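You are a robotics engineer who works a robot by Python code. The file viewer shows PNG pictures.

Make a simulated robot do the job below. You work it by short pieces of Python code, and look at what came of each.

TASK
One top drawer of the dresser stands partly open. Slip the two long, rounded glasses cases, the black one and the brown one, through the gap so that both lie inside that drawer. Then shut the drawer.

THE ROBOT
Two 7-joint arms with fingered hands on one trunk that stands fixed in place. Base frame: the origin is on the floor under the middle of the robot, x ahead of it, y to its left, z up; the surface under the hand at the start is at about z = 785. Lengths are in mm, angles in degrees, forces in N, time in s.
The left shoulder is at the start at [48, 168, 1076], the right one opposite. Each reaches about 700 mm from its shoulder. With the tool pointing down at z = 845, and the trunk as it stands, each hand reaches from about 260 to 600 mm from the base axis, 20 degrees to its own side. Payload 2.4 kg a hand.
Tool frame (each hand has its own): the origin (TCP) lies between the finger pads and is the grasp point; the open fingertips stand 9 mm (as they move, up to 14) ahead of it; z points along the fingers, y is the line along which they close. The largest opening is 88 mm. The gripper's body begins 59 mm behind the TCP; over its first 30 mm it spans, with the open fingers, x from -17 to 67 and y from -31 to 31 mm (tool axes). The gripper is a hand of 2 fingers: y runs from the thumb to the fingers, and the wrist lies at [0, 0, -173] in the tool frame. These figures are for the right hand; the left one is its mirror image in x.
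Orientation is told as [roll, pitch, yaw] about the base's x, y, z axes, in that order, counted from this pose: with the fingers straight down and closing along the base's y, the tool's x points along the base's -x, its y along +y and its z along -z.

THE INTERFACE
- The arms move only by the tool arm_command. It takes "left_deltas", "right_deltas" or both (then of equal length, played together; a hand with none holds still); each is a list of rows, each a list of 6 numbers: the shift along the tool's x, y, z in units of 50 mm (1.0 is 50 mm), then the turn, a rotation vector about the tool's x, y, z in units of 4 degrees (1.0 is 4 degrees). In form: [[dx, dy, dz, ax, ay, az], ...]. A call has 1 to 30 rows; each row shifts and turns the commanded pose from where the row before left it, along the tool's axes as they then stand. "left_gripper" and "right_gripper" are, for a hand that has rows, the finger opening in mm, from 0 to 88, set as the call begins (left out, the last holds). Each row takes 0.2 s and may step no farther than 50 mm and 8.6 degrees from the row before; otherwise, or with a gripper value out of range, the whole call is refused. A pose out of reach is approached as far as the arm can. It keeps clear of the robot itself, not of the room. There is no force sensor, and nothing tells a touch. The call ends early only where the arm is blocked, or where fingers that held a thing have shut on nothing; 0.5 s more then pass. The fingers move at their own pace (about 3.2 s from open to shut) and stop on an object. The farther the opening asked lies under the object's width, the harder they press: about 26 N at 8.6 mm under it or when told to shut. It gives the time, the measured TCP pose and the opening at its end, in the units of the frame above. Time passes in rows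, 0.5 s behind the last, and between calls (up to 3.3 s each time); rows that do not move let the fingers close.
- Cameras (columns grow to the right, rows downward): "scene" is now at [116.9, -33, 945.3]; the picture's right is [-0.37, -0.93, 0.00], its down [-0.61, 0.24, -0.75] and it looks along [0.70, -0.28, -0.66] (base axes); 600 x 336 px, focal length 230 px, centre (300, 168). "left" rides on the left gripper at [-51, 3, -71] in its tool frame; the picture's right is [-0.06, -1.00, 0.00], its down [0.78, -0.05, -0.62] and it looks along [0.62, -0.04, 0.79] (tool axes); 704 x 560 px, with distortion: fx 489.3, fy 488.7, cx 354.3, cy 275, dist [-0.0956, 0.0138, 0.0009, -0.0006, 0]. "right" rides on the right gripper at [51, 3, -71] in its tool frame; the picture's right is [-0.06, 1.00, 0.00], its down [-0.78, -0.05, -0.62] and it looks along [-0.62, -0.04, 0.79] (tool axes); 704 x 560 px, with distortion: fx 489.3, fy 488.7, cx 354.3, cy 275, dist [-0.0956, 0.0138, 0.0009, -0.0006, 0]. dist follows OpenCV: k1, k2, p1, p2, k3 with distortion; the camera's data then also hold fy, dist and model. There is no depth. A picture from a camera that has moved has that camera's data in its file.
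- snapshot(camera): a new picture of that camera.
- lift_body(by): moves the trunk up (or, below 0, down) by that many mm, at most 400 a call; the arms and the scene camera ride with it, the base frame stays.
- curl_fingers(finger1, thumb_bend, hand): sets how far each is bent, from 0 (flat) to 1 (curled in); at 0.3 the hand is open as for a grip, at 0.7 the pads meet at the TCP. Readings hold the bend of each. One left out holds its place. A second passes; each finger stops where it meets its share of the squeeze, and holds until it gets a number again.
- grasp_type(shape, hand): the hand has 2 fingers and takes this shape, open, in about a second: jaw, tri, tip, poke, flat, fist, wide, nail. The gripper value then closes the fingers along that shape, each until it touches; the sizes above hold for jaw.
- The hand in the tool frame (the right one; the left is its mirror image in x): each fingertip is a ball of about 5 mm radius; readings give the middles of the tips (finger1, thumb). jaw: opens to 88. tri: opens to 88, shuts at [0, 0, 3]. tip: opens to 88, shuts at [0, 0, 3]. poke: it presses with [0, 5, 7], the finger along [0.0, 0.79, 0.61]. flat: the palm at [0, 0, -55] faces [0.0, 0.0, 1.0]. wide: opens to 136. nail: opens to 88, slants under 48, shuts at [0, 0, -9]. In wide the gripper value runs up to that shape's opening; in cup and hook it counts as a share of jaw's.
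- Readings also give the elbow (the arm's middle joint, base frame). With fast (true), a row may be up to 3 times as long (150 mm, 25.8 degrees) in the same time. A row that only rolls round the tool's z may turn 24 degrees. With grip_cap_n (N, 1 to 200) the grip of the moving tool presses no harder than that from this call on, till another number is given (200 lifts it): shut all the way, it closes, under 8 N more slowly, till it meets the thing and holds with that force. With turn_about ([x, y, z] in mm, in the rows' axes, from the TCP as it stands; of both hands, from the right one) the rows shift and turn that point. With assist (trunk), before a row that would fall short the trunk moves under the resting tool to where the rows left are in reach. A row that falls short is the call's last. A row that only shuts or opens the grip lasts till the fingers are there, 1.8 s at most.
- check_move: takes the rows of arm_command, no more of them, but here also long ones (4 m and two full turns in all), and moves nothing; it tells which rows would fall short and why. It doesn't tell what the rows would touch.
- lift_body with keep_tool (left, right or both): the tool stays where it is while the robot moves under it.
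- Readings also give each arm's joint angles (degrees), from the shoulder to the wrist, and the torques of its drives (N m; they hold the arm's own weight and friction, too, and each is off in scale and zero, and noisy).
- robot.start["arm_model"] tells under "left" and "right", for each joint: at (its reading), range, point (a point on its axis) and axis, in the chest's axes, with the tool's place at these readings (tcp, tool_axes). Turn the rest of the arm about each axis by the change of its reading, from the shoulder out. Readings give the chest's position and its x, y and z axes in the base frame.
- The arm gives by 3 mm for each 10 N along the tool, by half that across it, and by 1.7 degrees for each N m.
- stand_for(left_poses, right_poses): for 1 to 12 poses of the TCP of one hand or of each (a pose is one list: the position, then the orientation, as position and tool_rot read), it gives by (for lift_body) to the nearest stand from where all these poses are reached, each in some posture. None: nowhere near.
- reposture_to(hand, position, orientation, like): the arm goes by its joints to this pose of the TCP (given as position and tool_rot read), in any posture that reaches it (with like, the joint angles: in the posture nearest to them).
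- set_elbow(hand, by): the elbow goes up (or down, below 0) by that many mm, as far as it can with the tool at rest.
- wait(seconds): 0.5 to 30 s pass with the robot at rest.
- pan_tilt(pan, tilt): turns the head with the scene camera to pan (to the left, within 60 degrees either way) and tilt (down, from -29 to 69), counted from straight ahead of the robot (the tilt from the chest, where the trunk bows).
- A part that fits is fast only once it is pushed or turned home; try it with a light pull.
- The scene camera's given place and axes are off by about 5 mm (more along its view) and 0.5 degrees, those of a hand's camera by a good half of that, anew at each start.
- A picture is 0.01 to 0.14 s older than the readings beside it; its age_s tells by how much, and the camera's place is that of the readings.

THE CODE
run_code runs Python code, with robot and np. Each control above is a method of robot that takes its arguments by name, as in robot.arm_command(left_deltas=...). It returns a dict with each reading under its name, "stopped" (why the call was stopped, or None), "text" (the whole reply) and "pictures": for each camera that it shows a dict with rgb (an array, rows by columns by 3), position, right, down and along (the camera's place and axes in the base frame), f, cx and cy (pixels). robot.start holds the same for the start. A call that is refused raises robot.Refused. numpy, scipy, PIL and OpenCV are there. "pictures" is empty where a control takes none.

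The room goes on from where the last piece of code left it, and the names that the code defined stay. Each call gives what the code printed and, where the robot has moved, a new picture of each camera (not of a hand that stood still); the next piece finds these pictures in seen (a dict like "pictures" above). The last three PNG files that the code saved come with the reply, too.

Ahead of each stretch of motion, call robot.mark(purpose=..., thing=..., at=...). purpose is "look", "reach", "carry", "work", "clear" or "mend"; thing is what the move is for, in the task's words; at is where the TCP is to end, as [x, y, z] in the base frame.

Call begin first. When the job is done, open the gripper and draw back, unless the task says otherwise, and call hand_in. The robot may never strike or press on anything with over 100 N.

Request:
begin()

```text
The code runs in /workdir/runs/start0.
clock: 0.0
left_position: [356.2, 37.5, 1011.1]
left_tool_rot: [0.1, 0.0, 0.0]
left_gripper_width: 88.0
left_shape: jaw
left_bend: [0.3, 0.3]
left_fingertips: [[-0.1, 48.4, 3.4], [-0.1, -50.2, 3.5]]
left_joint angles: [93.7, 24.8, -63.1, 108.6, -83.9, 115.2, -5.5]
left_joint torques: [8.27, -0.11, 3.66, 0.15, 0.01, 0.08, -0.06]
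left_elbow: [305.1, 260.4, 1077.5]
right_position: [306.7, -269.9, 1002.7]
right_tool_rot: [0.0, 0.1, -0.1]
right_gripper_width: 87.9
right_shape: jaw
right_bend: [0.3, 0.3]
right_fingertips: [[-0.6, 49.0, 4.1], [-0.3, -48.9, 2.7]]
right_joint angles: [78.1, 74.8, -45.1, 124.0, -78.2, 115.0, 139.9]
right_joint torques: [4.72, 1.65, 2.3, -0.12, -0.06, -0.04, -0.05]
right_elbow: [137.7, -425.6, 1067.7]
trunk travel left (down, up): [-307.0, 543.0]
chest position: [30.4, -1.2, 1077.8]
chest axes: [[0.9935, 0.0003, -0.1135], [-0.0002, 1.0, 0.0011], [0.1135, -0.001, 0.9935]]
head pan, tilt: [-21.6, 41.0]
at 0 s; pictures: scene, right, left
```

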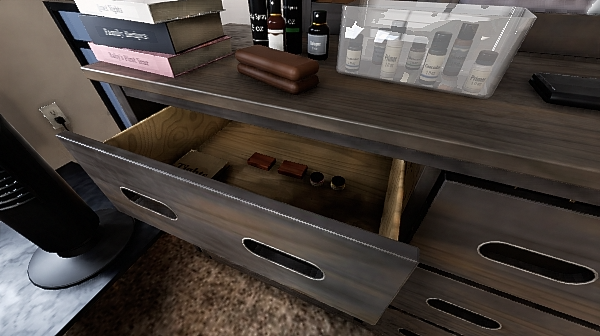

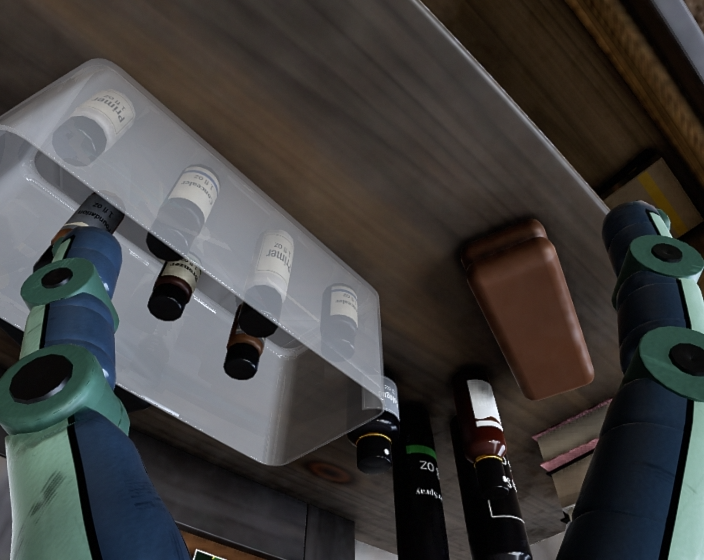

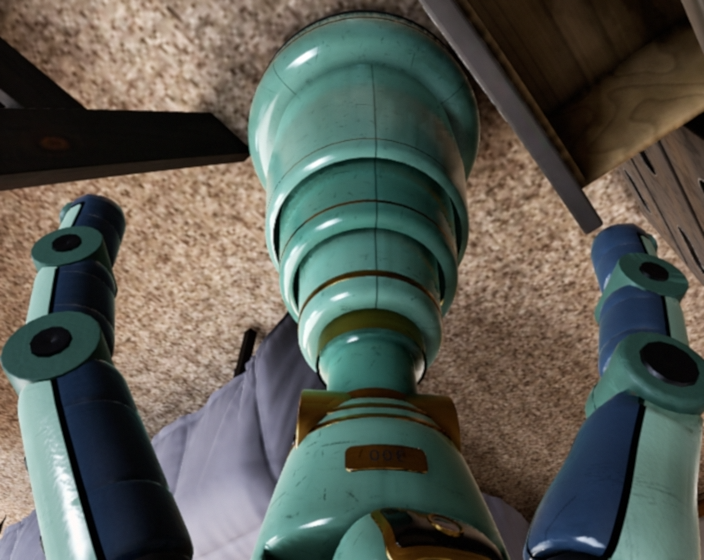

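```python
import numpy as np, cv2, json
from PIL import Image
S=robot.start
for k,v in S.items():
    if k not in('pictures','text'): print(k,v)
for c,p in S['pictures'].items():
    print(c,{k:v for k,v in p.items() if k!='rgb'})
def save(p,name,box=None,s=3,g=1.0):
    im=p['rgb'] if isinstance(p,dict) else p
    if box: im=im[box[1]:box[3],box[0]:box[2]]
    im=(255*(im/255.0)**g).astype(np.uint8)
    im=cv2.resize(im,None,fx=s,fy=s,interpolation=cv2.INTER_CUBIC)
    Image.fromarray(im).save(name)
P0=S['pictures']
save(P0['scene'],'a.png',s=3,g=0.6)
save(P0['right'],'b.png',s=2,g=0.7)
save(P0['left'],'c.png',s=2,g=0.7)
```

```text
stopped None
clock 0.0
left_position [356.2, 37.5, 1011.1]
left_tool_rot [0.1, 0.0, 0.0]
left_gripper_width 88.0
left_shape jaw
left_bend [0.3, 0.3]
left_fingertips [[-0.1, 48.4, 3.4], [-0.1, -50.2, 3.5]]
left_joint angles [93.7, 24.8, -63.1, 108.6, -83.9, 115.2, -5.5]
left_joint torques [8.27, -0.11, 3.66, 0.15, 0.01, 0.08, -0.06]
left_elbow [305.1, 260.4, 1077.5]
right_position [306.7, -269.9, 1002.7]
right_tool_rot [0.0, 0.1, -0.1]
right_gripper_width 87.9
right_shape jaw
right_bend [0.3, 0.3]
right_fingertips [[-0.6, 49.0, 4.1], [-0.3, -48.9, 2.7]]
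right_joint angles [78.1, 74.8, -45.1, 124.0, -78.2, 115.0, 139.9]
right_joint torques [4.72, 1.65, 2.3, -0.12, -0.06, -0.04, -0.05]
right_elbow [137.7, -425.6, 1067.7]
trunk travel left (down, up) [-307.0, 543.0]
chest position [30.4, -1.2, 1077.8]
chest axes [[0.9935, 0.0003, -0.1135], [-0.0002, 1.0, 0.0011], [0.1135, -0.001, 0.9935]]
head pan, tilt [-21.6, 41.0]
arm_model {'left': {'at': [93.72, 24.82, -63.12, 108.58, -83.88, 115.17, -5.52], 'range': [[-66.0, 170.0], [-23.0, 147.0], [-147.0, 147.0], [2.0, 144.0], [-164.0, 164.0], [-115.0, 115.0], [-172.0, 172.0]], 'point': [[16.3, 104.9, 0.0], [16.3, 169.0, -0.1], [89.7, 203.0, 4.9], [270.5, 260.2, 29.7], [300.0, 192.1, 70.0], [306.2, 39.2, 143.5], [312.6, 39.2, 88.9]], 'axis': [[-0.0001, -1.0, 0.0011], [-0.0683, 0.0011, 0.9977], [-0.9056, -0.4197, -0.0616], [0.2502, -0.4113, -0.8765], [-0.0362, 0.9007, -0.4329], [0.9887, 0.0954, 0.1158], [-0.1163, 0.0006, 0.9932]], 'slides': [False, False, False, False, False, False, False], 'tcp': [326.3, 39.1, -28.4], 'tool_axes': [[-0.9932, 0.0008, -0.1163], [0.0009, 1.0, -0.0005], [0.1163, -0.0006, -0.9932]]}, 'right': {'at': [78.05, 74.76, -45.09, 124.01, -78.22, 115.04, 139.95], 'range': [[-66.0, 170.0], [-23.0, 147.0], [-147.0, 147.0], [2.0, 144.0], [-164.0, 164.0], [-115.0, 115.0], [-172.0, 172.0]], 'point': [[16.2, -102.6, 0.2], [16.2, -166.7, 0.3], [37.1, -245.0, -4.0], [108.1, -422.5, 1.2], [168.8, -386.1, 47.4], [258.7, -268.2, 130.0], [265.1, -268.3, 75.4]], 'axis': [[-0.0001, -1.0, 0.0011], [-0.2036, -0.001, -0.9791], [0.2573, -0.9649, -0.0525], [-0.5226, -0.1847, 0.8323], [0.5298, 0.6945, 0.4868], [-0.7606, 0.643, -0.0896], [0.1158, -0.0015, -0.9933]], 'slides': [False, False, False, False, False, False, False], 'tcp': [278.8, -268.5, -41.9], 'tool_axes': [[-0.9933, -0.0006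, -0.1158], [-0.0004, 1.0, -0.0015], [0.1158, -0.0015, -0.9933]]}}
scene {'position': array([116.9, -33. , 945.3]), 'right': array([-3.674e-01, -9.301e-01,  3.000e-04]), 'down': array([-0.6123,  0.2417, -0.7528]), 'along': array([ 0.7   , -0.2767, -0.6583]), 'f': 230.4, 'cx': 300.0, 'cy': 168.0, 'age_s': 0.023}
right {'position': array([ 256.3, -267.6, 1074.7]), 'right': array([6.030e-02, 9.982e-01, 6.000e-04]), 'down': array([ 0.7845, -0.0477,  0.6182]), 'along': array([ 0.6171, -0.0368, -0.786 ]), 'f': 489.3, 'cx': 354.3, 'cy': 275.0, 'fy': 488.7, 'dist': array([-0.0956,  0.0138,  0.0009, -0.0006,  0.    ]), 'model': 'radial', 'age_s': 0.035}
left {'position': array([ 406.7,   40.5, 1082.9]), 'right': array([ 6.150e-02, -9.981e-01, -2.000e-04]), 'down': array([-0.7836, -0.0484,  0.6194]), 'along': array([-0.6182, -0.0379, -0.7851]), 'f': 489.3, 'cx': 354.3, 'cy': 275.0, 'fy': 488.7, 'dist': array([-0.0956,  0.0138,  0.0009, -0.0006,  0.    ]), 'model': 'radial', 'age_s': 0.032}
at 0 s; pictures: a.png, b.png, c.png
```

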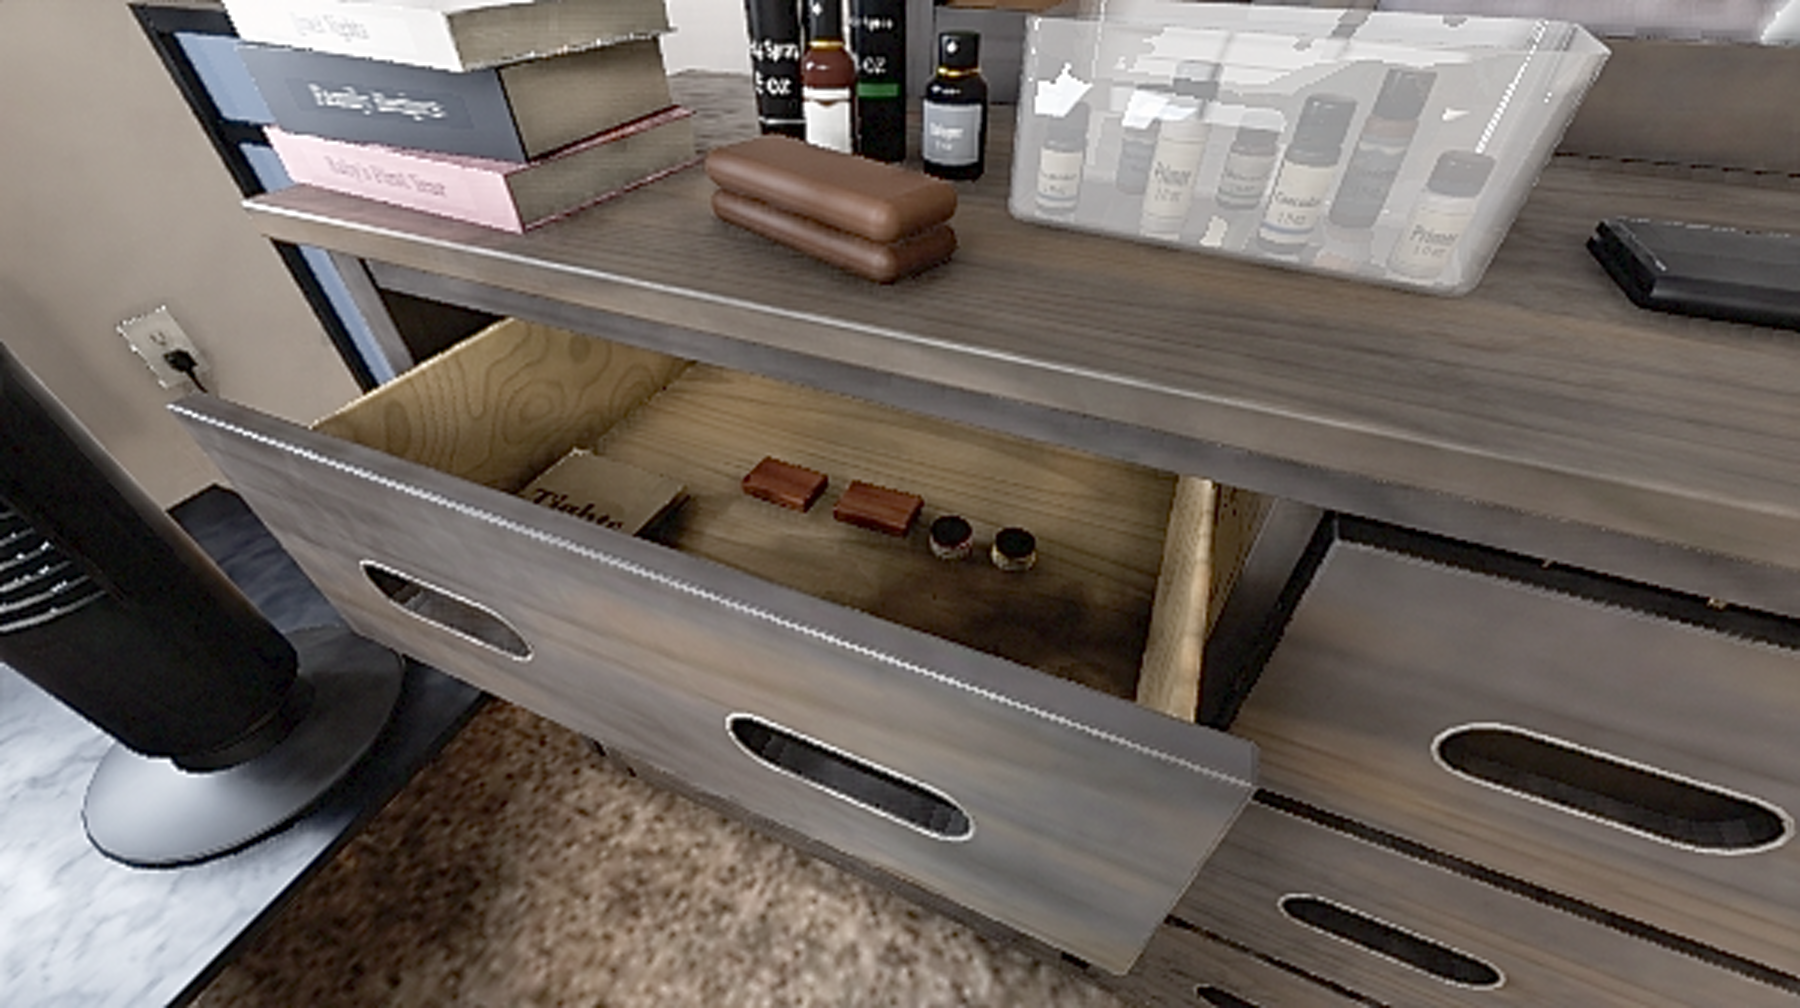

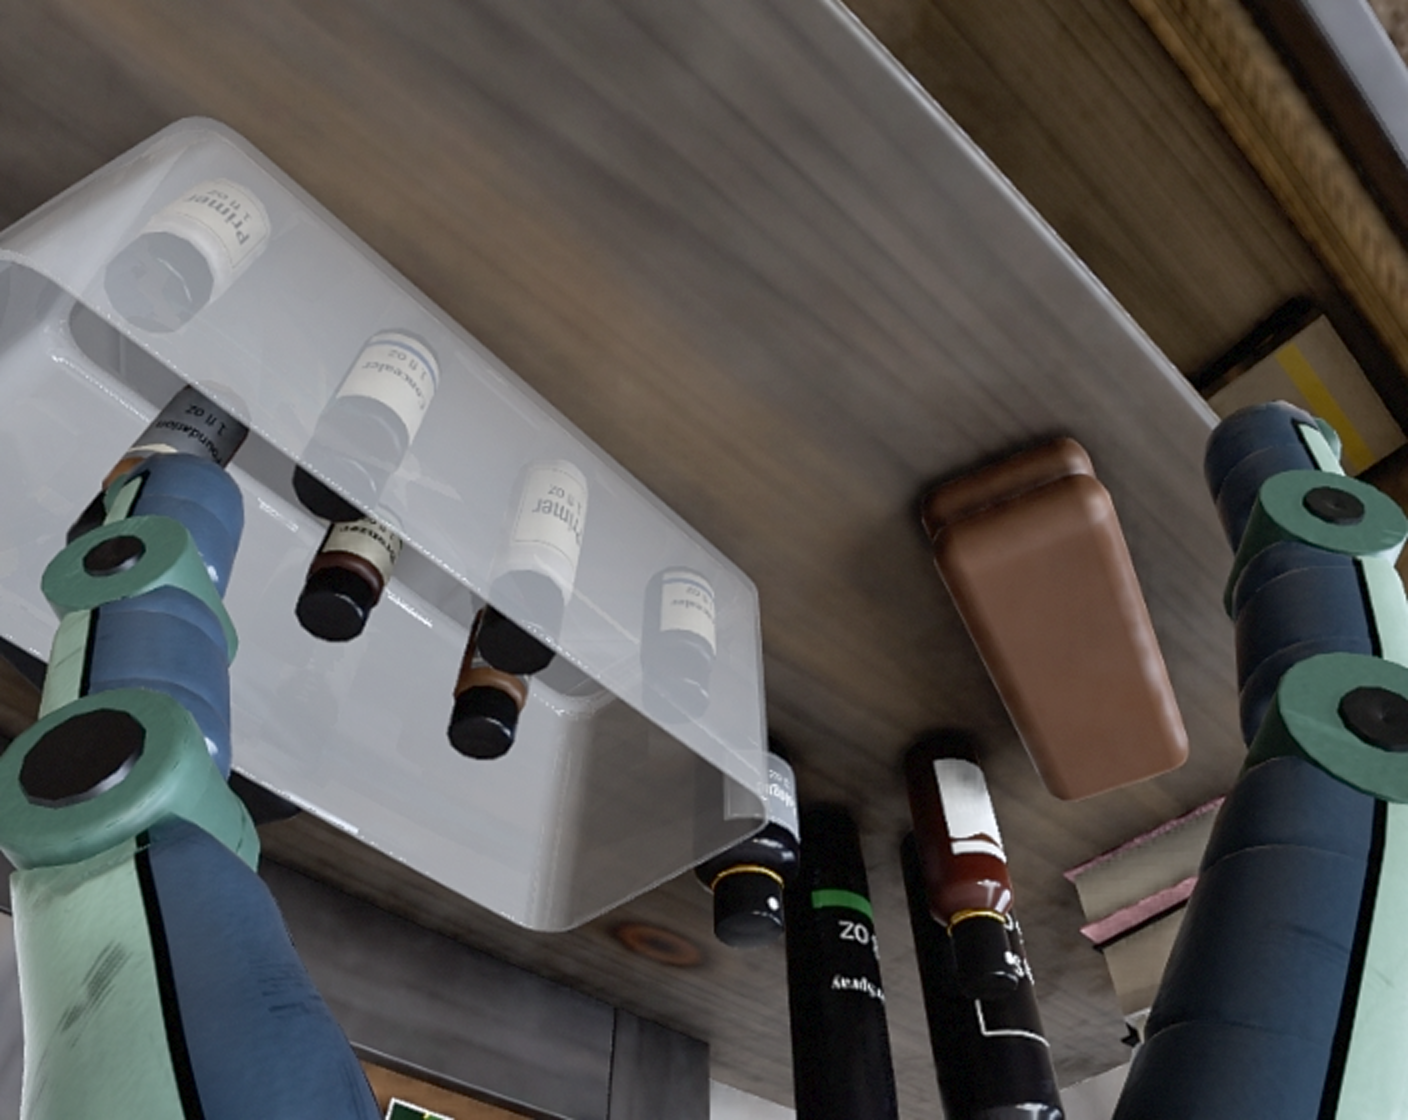

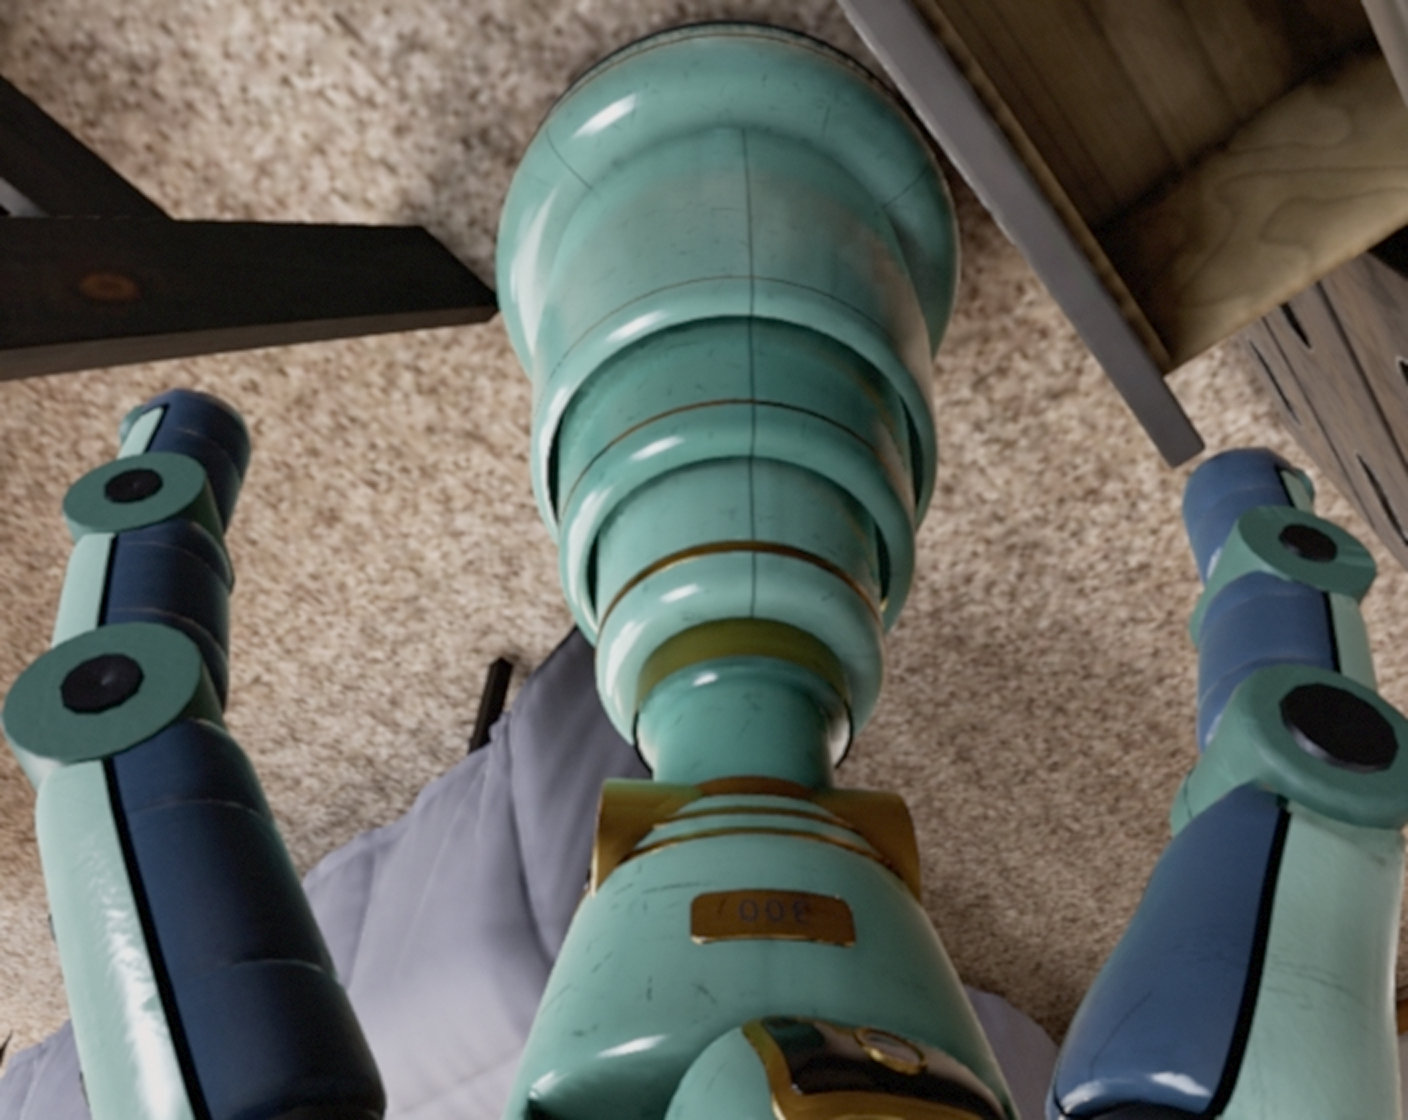

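```python
from scipy.spatial.transform import Rotation as Rot, Slerp
np.set_printoptions(precision=1,suppress=True,linewidth=160)
def ray(p,u,v):
    if 'dist' in p:
        K=np.array([[p['f'],0,p['cx']],[0,p['fy'],p['cy']],[0,0,1]])
        x,y=cv2.undistortPoints(np.array([[[u,v]]],float),K,np.array(p['dist'],float))[0,0]
    else:
        x=(u-p['cx'])/p['f']; y=(v-p['cy'])/p['f']
    d=np.array(p['along'])+x*np.array(p['right'])+y*np.array(p['down'])
    return np.array(p['position'],float),d/np.linalg.norm(d)
def onz(p,u,v,z):
    o,d=ray(p,u,v); return o+d*(z-o[2])/d[2]
def proj(p,X):
    X=np.atleast_2d(np.array(X,float))-p['position']
    C=np.stack([X@p['right'],X@p['down'],X@p['along']],1)
    K=np.array([[p['f'],0,p['cx']],[0,p.get('fy',p['f']),p['cy']],[0,0,1]])
    return cv2.projectPoints(C,np.zeros(3),np.zeros(3),K,np.array(p.get('dist',np.zeros(5)),float))[0][:,0]
def tri(*obs):
    A=np.zeros((3,3));b=np.zeros(3);rs=[]
    for p,u,v in obs:
        o,d=ray(p,u,v);M=np.eye(3)-np.outer(d,d);A+=M;b+=M@o;rs.append((o,M))
    X=np.linalg.solve(A,b)
    return X,[round(float(np.linalg.norm(M@(X-o))),1) for o,M in rs]
sc,rc,lc=P0['scene'],P0['right'],P0['left']
print('top edge scene',[onz(sc,u/3,v/3,785) for u,v in [(245,203),(700,298),(1200,392),(1790,510)]])
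print('top edge right',[onz(rc,u/2,v/2,785) for u,v in [(835,0),(1020,205),(1210,412)]])
print('front corner outer', tri((sc,1255/3,787/3),(lc,1174/2,466/2)))
print('front corner inner', tri((sc,1257/3,745/3),(lc,1206/2,447/2)))
print('brown', tri((sc,885/3,218/3),(rc,1100/2,497/2)), tri((sc,950/3,190/3),(rc,942/2,545/2)), tri((sc,710/3,155/3),(rc,1180/2,762/2)))
robot.mark(purpose='look',thing='black glasses case',at=[306.7,-269.9,1002.7])
r=robot.pan_tilt(pan=-55,tilt=35)
print(r['text'])
P1=r['pictures']
save(P1['scene'],'a.png',s=3,g=0.6)
```

```text
top edge scene [array([754.1, 209. , 785. ]), array([482.1, -62.4, 785. ]), array([ 308.2, -248.1,  785. ]), array([ 170.4, -388.2,  785. ])]
top edge right [array([ 298.8, -236.1,  785. ]), array([ 357.7, -179.9,  785. ]), array([ 433.2, -103.3,  785. ])]
front corner outer (array([ 178.9, -188.2,  715. ]), [0.8, 0.8])
front corner inner (array([ 190.7, -199.2,  716.1]), [1.1, 1.1])
brown (array([ 438.3, -153.8,  827.8]), [2.0, 2.0]) (array([ 457.2, -200. ,  828.3]), [5.3, 5.3]) (array([572.8, -93.9, 828.3]), [3.3, 3.3])
clock: 1.4
left_position: [356.2, 37.4, 1010.8]
left_tool_rot: [0.1, 0.1, 0.0]
left_gripper_width: 88.0
left_shape: jaw
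left_bend: [0.3, 0.3]
left_fingertips: [[-0.1, 48.4, 3.4], [-0.1, -50.2, 3.5]]
left_joint angles: [93.7, 24.8, -63.2, 108.5, -83.9, 115.2, -5.5]
left_joint torques: [8.66, -0.26, 3.93, 0.5, 0.02, 0.05, -0.03]
left_elbow: [305.1, 260.4, 1077.5]
right_position: [306.8, -270.2, 1002.8]
right_tool_rot: [0.1, 0.1, 0.0]
right_gripper_width: 87.9
right_shape: jaw
right_bend: [0.3, 0.3]
right_fingertips: [[-0.6, 49.0, 4.1], [-0.3, -48.9, 2.7]]
right_joint angles: [78.1, 74.7, -45.1, 123.9, -78.2, 115.1, 139.9]
right_joint torques: [4.69, 1.56, 2.36, -0.03, -0.06, -0.04, -0.05]
right_elbow: [137.7, -425.6, 1067.7]
trunk travel left (down, up): [-307.0, 543.0]
chest position: [30.4, -1.3, 1077.8]
chest axes: [[0.9935, 0.0001, -0.1135], [0.0, 1.0, 0.0011], [0.1135, -0.0011, 0.9935]]
head pan, tilt: [-55.0, 35.0]
Traceback (most recent call last):
  File "code2", line 35, in <module>
    save(P1['scene'],'a.png',s=3,g=0.6)
         ~~^^^^^^^^^
KeyError: 'scene'
at 1 s; pictures: scene
```

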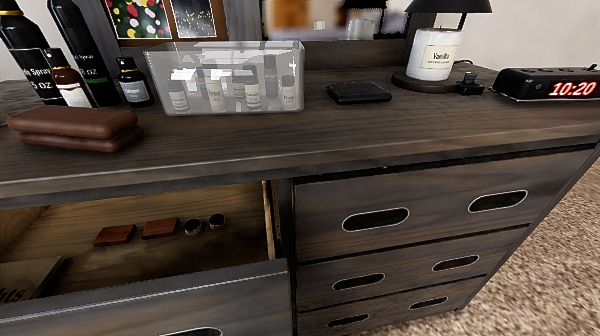

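```python
s1=seen['scene']
print({k:v for k,v in s1.items() if k!='rgb'})
save(s1,'a.png',s=3,g=0.6)
save(s1,'b.png',box=(300,30,600,140),s=6,g=0.5)
for uv in [(326,92),(338,105),(392,100),(375,85)]: print(onz(s1,*uv,785))
```

```text
{'position': array([ 88.1, -75.6, 954.5]), 'right': array([-0.8, -0.6,  0. ]), 'down': array([-0.3,  0.5, -0.8]), 'along': array([ 0.5, -0.7, -0.6]), 'f': 230.4, 'cx': 300.0, 'cy': 168.0, 'age_s': 0.042}
[ 355.8 -567.6  785. ]
[ 291.4 -505.   785. ]
[ 208.8 -601.8  785. ]
[ 281.  -693.9  785. ]
at 1 s; pictures: a.png, b.png
```

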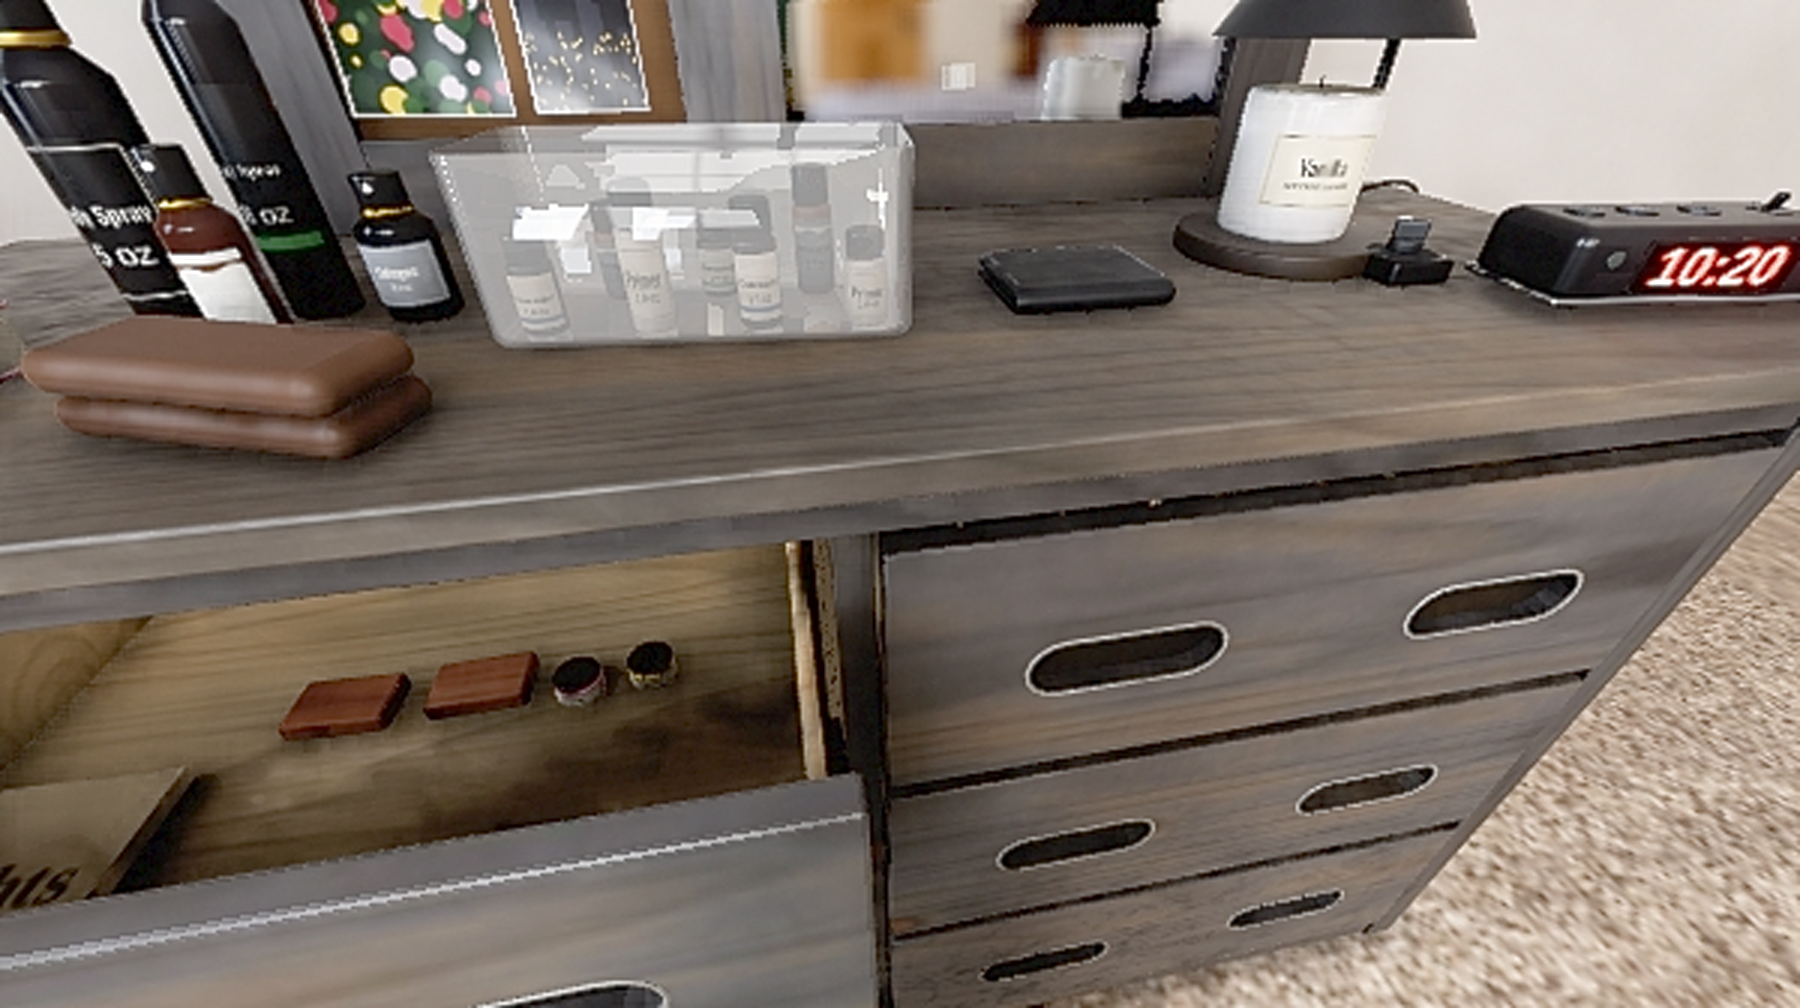

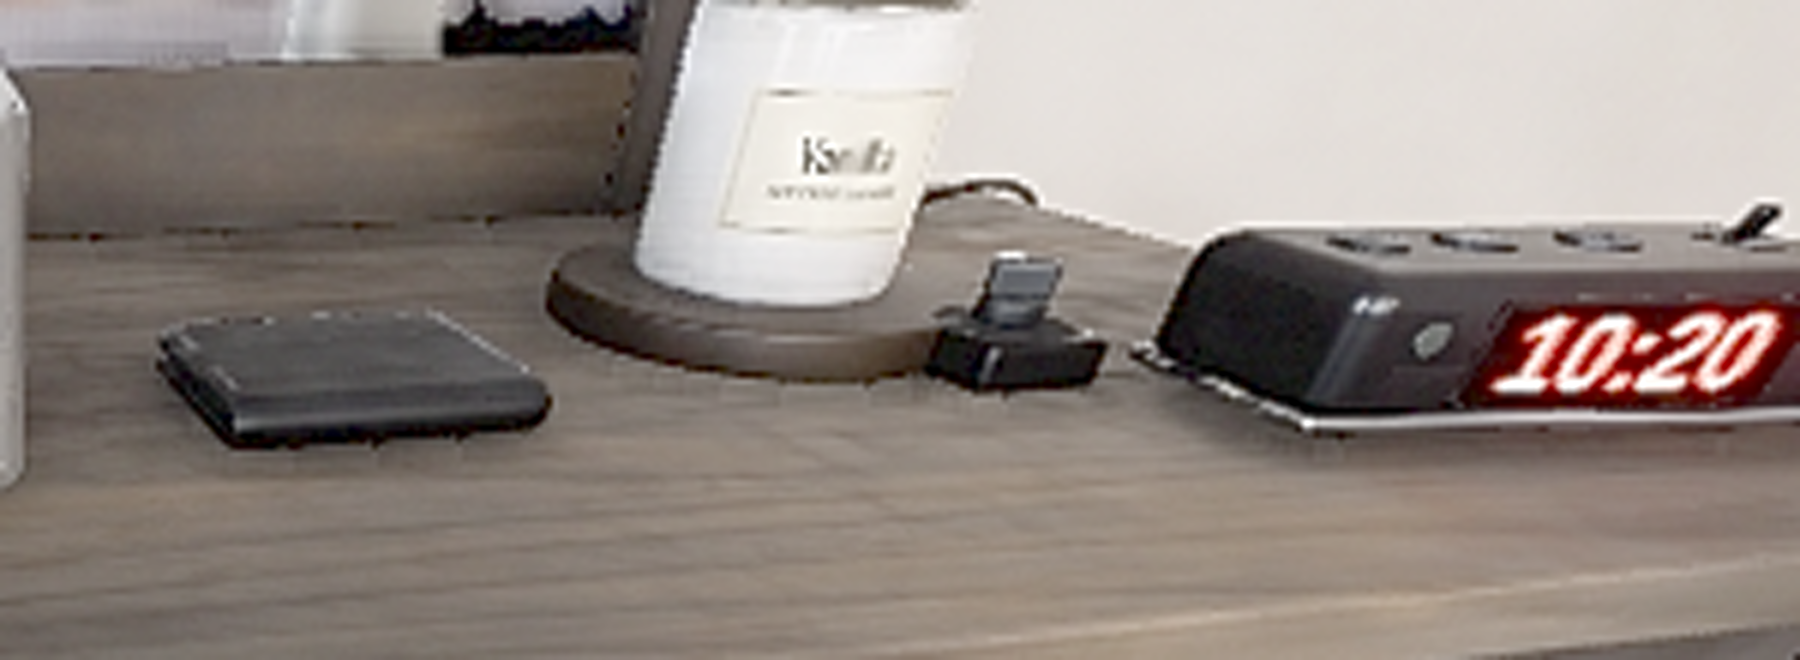

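```python
robot.mark(purpose='look',thing='black glasses case',at=[306.7,-269.9,1002.7])
r=robot.pan_tilt(pan=5,tilt=22)
s2=robot.snapshot(camera='scene')['pictures']['scene']
print({k:v for k,v in s2.items() if k!='rgb'})
save(s2,'a.png',s=3,g=0.6)
```

```text
{'position': array([131.9,   7.3, 976. ]), 'right': array([ 0.1, -1. , -0. ]), 'down': array([-0.4, -0. , -0.9]), 'along': array([ 0.9,  0.1, -0.4]), 'f': 230.4, 'cx': 300.0, 'cy': 168.0, 'age_s': 0.036}
at 3 s; pictures: scene, a.png
```

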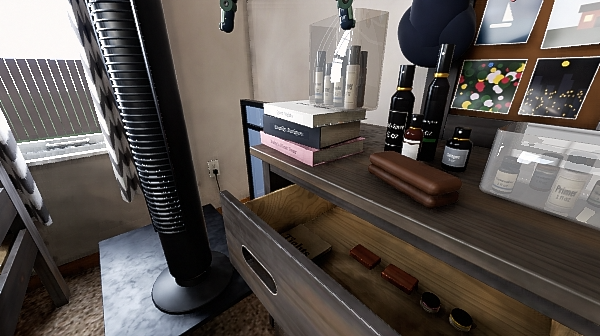

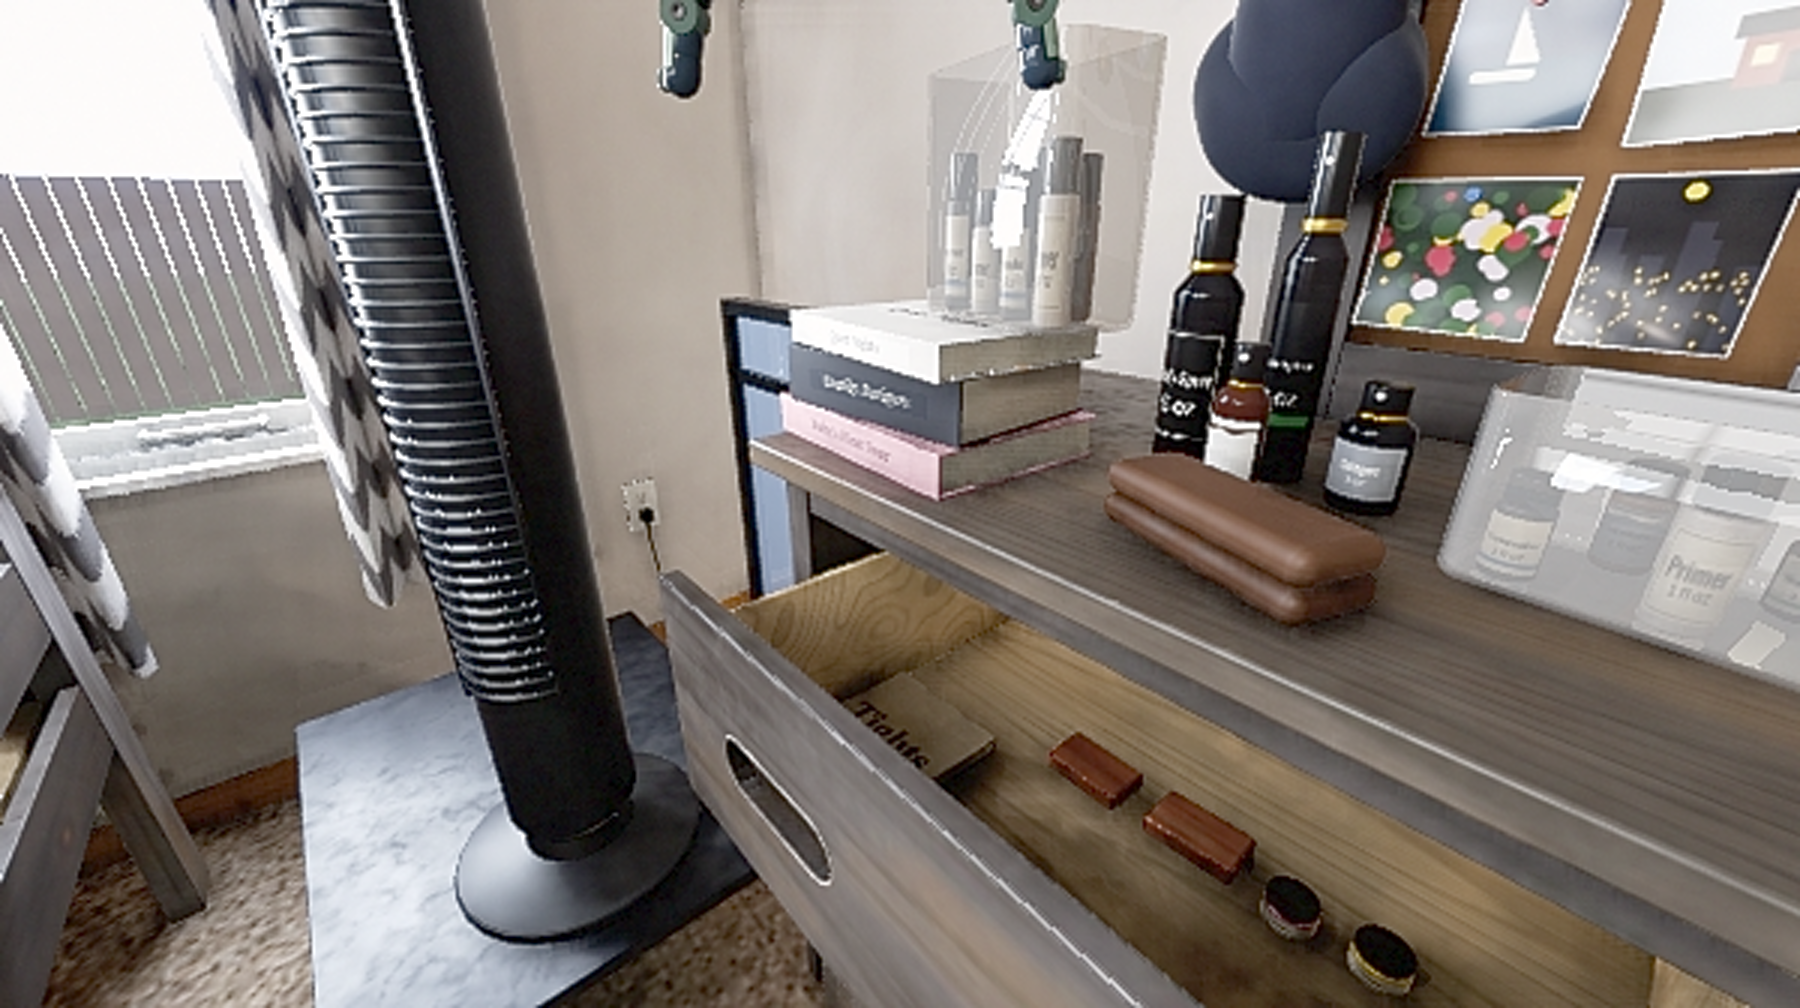

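```python
rc1=robot.snapshot(camera='right')['pictures']['right']
save(rc1,'a.png',box=(0,230,300,520),s=5,g=0.5)
save(s1,'b.png',box=(130,30,330,125),s=8,g=1.5)
for uv in [(115,385),(150,405),(130,411),(0,318),(20,330),(18,362),(0,352)]: print(uv,onz(rc1,*uv,785),onz(rc1,*uv,825))
```

```text
(115, 385) [ 601.3 -514.5  785. ] [ 553.7 -480.5  825. ]
(150, 405) [ 632.6 -490.4  785. ] [ 580.7 -459.6  825. ]
(130, 411) [ 641.6 -514.4  785. ] [ 588.4 -480.4  825. ]
(0, 318) [ 511.2 -585.6  785. ] [ 476.1 -541.8  825. ]
(20, 330) [ 526.  -574.1  785. ] [ 488.8 -531.9  825. ]
(18, 362) [ 566.2 -597.5  785. ] [ 523.5 -552.   825. ]
(0, 352) [ 552.4 -608.7  785. ] [ 511.6 -561.6  825. ]
at 3 s; pictures: a.png, b.png
```

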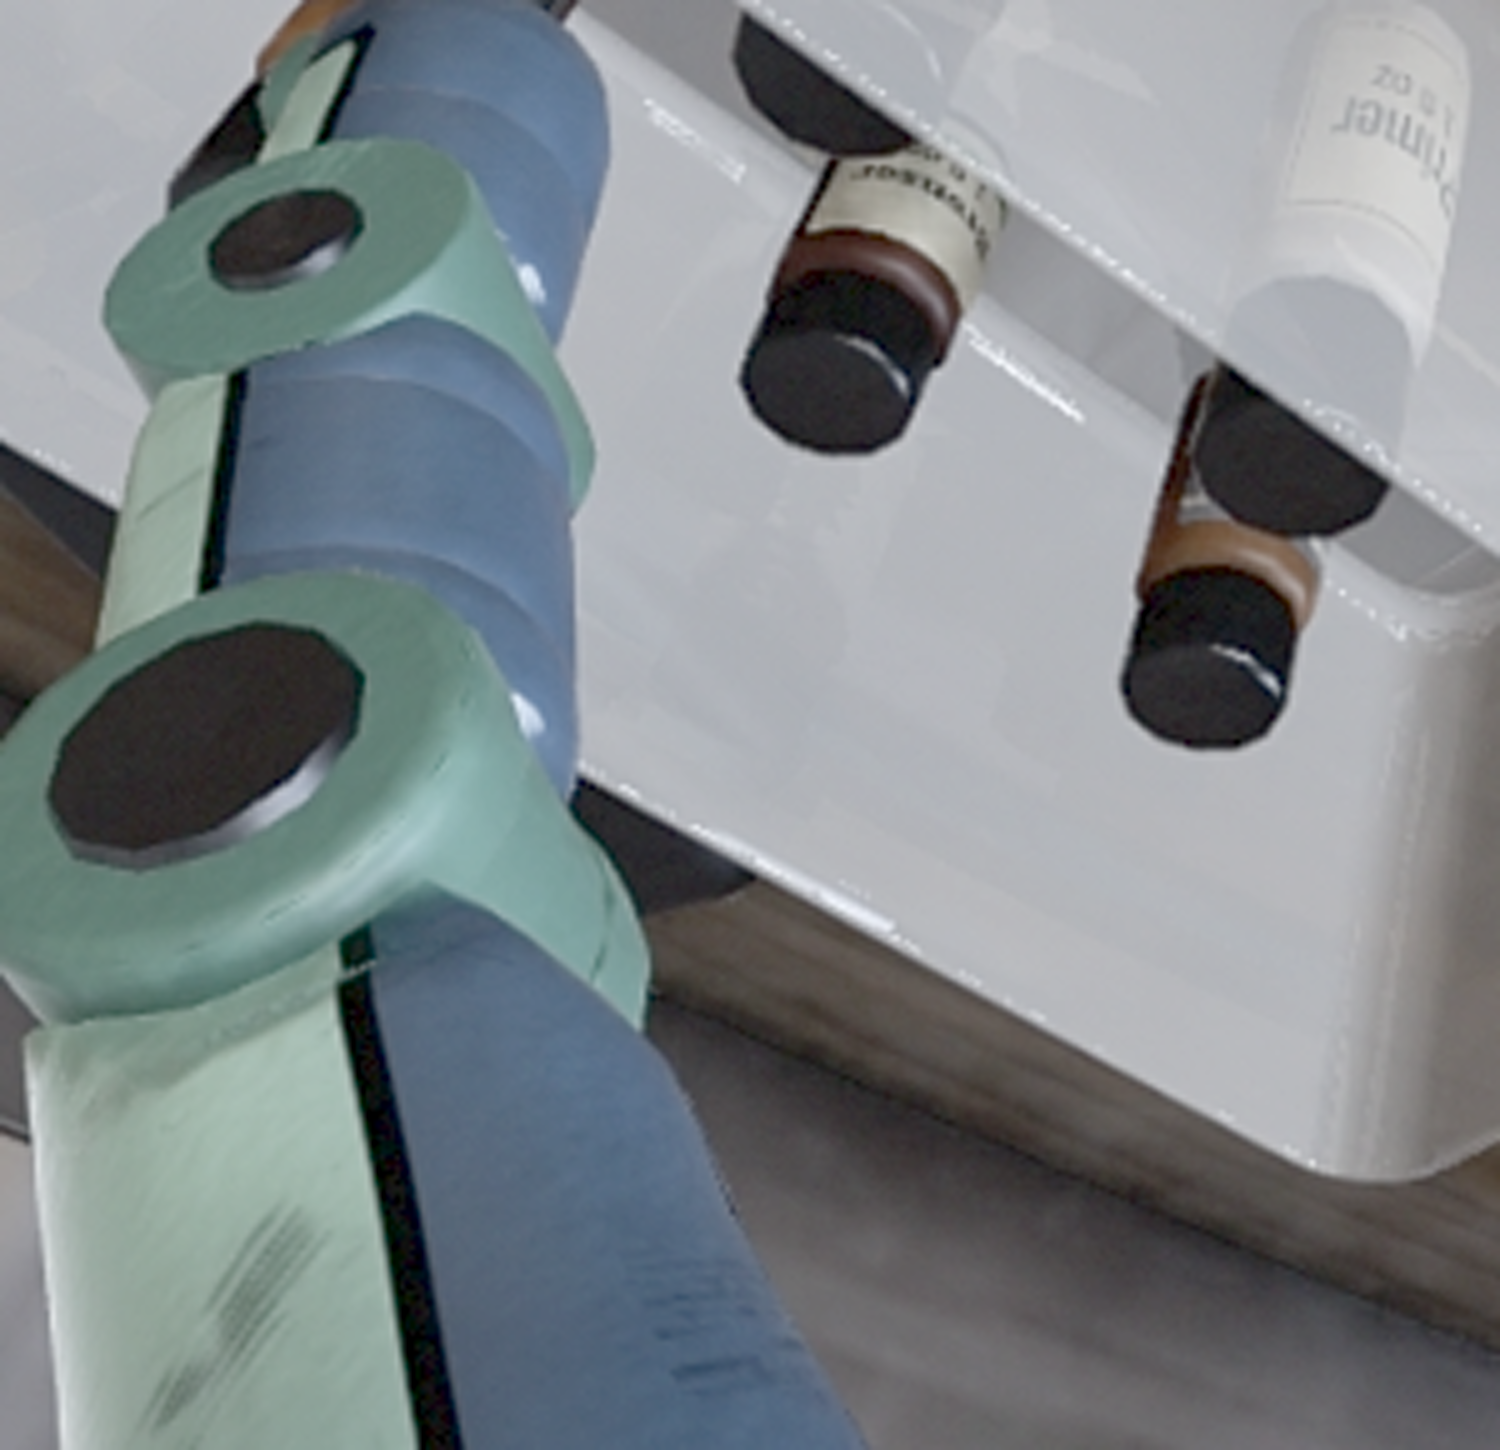

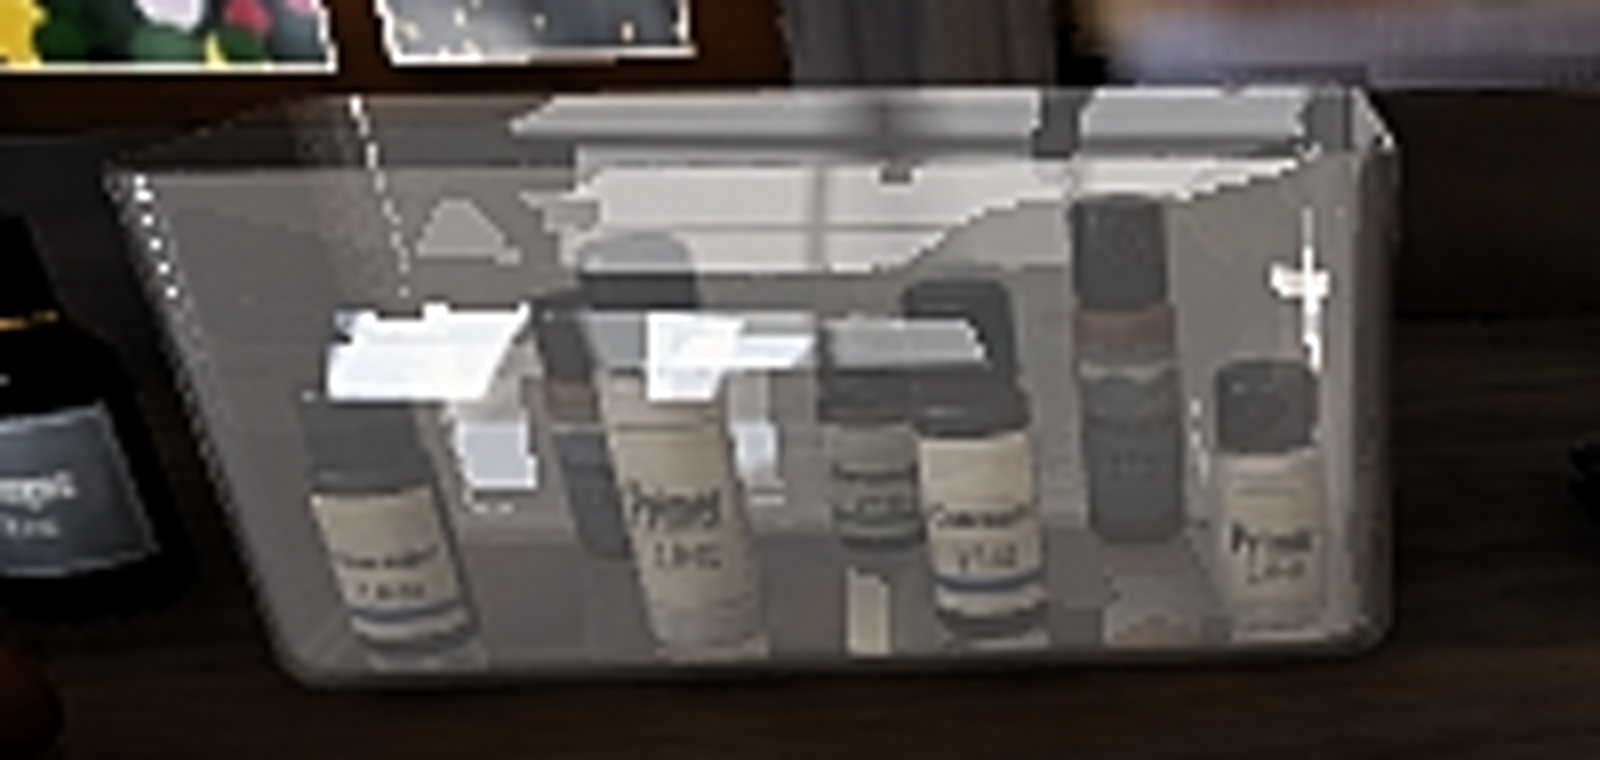

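```python
np.set_printoptions(precision=2,suppress=True,linewidth=170)
R0=np.diag([-1.,1,-1])
def Rrpy(r,p,y): return Rot.from_euler('xyz',[r,p,y],degrees=True).as_matrix()@R0
def rpy(R): return Rot.from_matrix(R@R0.T).as_euler('xyz',degrees=True)
AM=S['arm_model']
for h in ('left','right'):
    P=np.array(AM[h]['point']); print(h,np.linalg.norm(P[3]-P[1]),np.linalg.norm(P[5]-P[3]),np.linalg.norm(P[5]-AM[h]['tcp']))
for pose in ([525,-475,808,0,0,29],[525,-475,808,0,-15,29],[525,-475,808,-10,-15,29],[525,-475,808,-20,-15,29],[510,-145,808,0,0,24],[313,-152,595,0,0,45],[446,-16,595,0,0,45]):
    try: print(pose,'R',robot.stand_for(right_poses=[pose])['text'])
    except Exception as e: print(pose,e)
for pose in ([510,-145,808,0,0,24],[446,-16,595,0,0,45]):
    try: print(pose,'L',robot.stand_for(left_poses=[pose])['text'])
    except Exception as e: print(pose,e)
print('bin rim FL',tri((s1,432/3,152/3),(rc,766/2,826/2),(s2,1492/3,388/3)))
print('bin rim BL',tri((s1,512/3,127/3),(rc,540/2,930/2)))
print('bin rim FR',tri((s1,908/3,146/3),(rc,0/2,252/2)))
print('bin foot FL',tri((s1,500/3,345/3),(rc,755/2,585/2),(s2,1442/3,570/3),(sc,1012/3,216/3)))
print('bin foot FR',tri((s1,905/3,335/3),(rc,200/2,116/2),(sc,1465/3,296/3)))
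print('cologne cap',tri((s1,374/3,172/3),(rc,748/2,925/2),(s2,1390/3,383/3),(sc,959/3,33/3)))
print('red cap',tri((s1,158/3,146/3),(rc,990/2,980/2),(s2,1252/3,344/3)))
print('tights corner',tri((s1,187/3,768/3),(s2,996/3,738/3),(sc,686/3,486/3)))
print('jar2',tri((s1,651/3,657/3),(s2,1381/3,950/3),(sc,1014/3,541/3)))
print('jar1',tri((s1,577/3,674/3),(s2,1292/3,898/3),(sc,951/3,530/3)))
print('front left corner',tri((s2,662/3,575/3),(sc,168/3,406/3)))
print('top left corner',tri((s2,750/3,442/3),(sc,243/3,202/3)))
```

```text
left 271.70410375995425 251.12930932091538 173.07117033174532
right 271.8088666692093 251.15391695133883 173.07140145038406
[525, -475, 808, 0, 0, 29] R by: None
[525, -475, 808, 0, -15, 29] R by: None
[525, -475, 808, -10, -15, 29] R by: None
[525, -475, 808, -20, -15, 29] R by: -200.0
[510, -145, 808, 0, 0, 24] R by: -200.0
[313, -152, 595, 0, 0, 45] R by: 0.0
[446, -16, 595, 0, 0, 45] R by: -200.0
[510, -145, 808, 0, 0, 24] L by: None
[446, -16, 595, 0, 0, 45] L by: -200.0
bin rim FL (array([ 505.99, -262.54,  896.78]), [3.6, 3.3, 1.2])
bin rim BL (array([ 566.02, -341.38,  895.09]), [4.7, 4.7])
bin rim FR (array([ 313.11, -406.61,  899.77]), [1.2, 1.2])
bin foot FL (array([ 496.95, -259.86,  797.12]), [4.4, 6.0, 1.8, 2.8])
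bin foot FR (array([ 314.73, -409.59,  797.63]), [2.9, 2.7, 1.2])
cologne cap (array([ 599.6 , -267.82,  878.22]), [3.7, 7.3, 2.3, 3.8])
red cap (array([ 605.42, -181.03,  900.28]), [3.7, 5.2, 2.7])
tights corner (array([609.57, -31.44, 565.56]), [2.3, 2.5, 1.4])
jar2 (array([ 450.29, -263.74,  558.24]), [1.5, 0.6, 2.1])
jar1 (array([ 476.35, -220.04,  563.88]), [1.9, 1.1, 1.3])
front left corner (array([559.19, 219.04, 739.1 ]), [1.6, 1.6])
top left corner (array([692.52, 186.47, 801.08]), [0.1, 0.1])
at 3 s; pictures: scene
```

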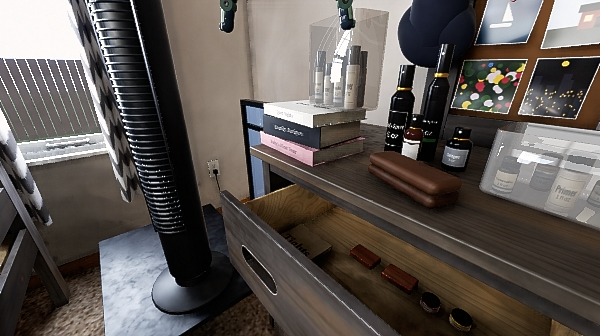

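```python
import time
def sf(pose,h='right'):
    r=robot.stand_for(**{h+'_poses':[list(map(float,pose))]}); return r.get('by')
t=time.time()
for z in (1076,900,750):
    print(z,[(x,sf([x,-168,z,0,-90,0])) for x in range(720,960,20)],time.time()-t)
```

```text
1076 [(720, -100.0), (740, None), (760, None), (780, None), (800, None), (820, None), (840, None), (860, None), (880, None), (900, None), (920, None), (940, None)] 2.1117913722991943
900 [(720, -300.0), (740, -300.0), (760, -300.0), (780, None), (800, None), (820, None), (840, None), (860, None), (880, None), (900, None), (920, None), (940, None)] 4.268620014190674
750 [(720, -300.0), (740, -300.0), (760, -300.0), (780, -300.0), (800, None), (820, None), (840, None), (860, None), (880, None), (900, None), (920, None), (940, None)] 6.473140478134155
at 3 s; pictures: scene
```

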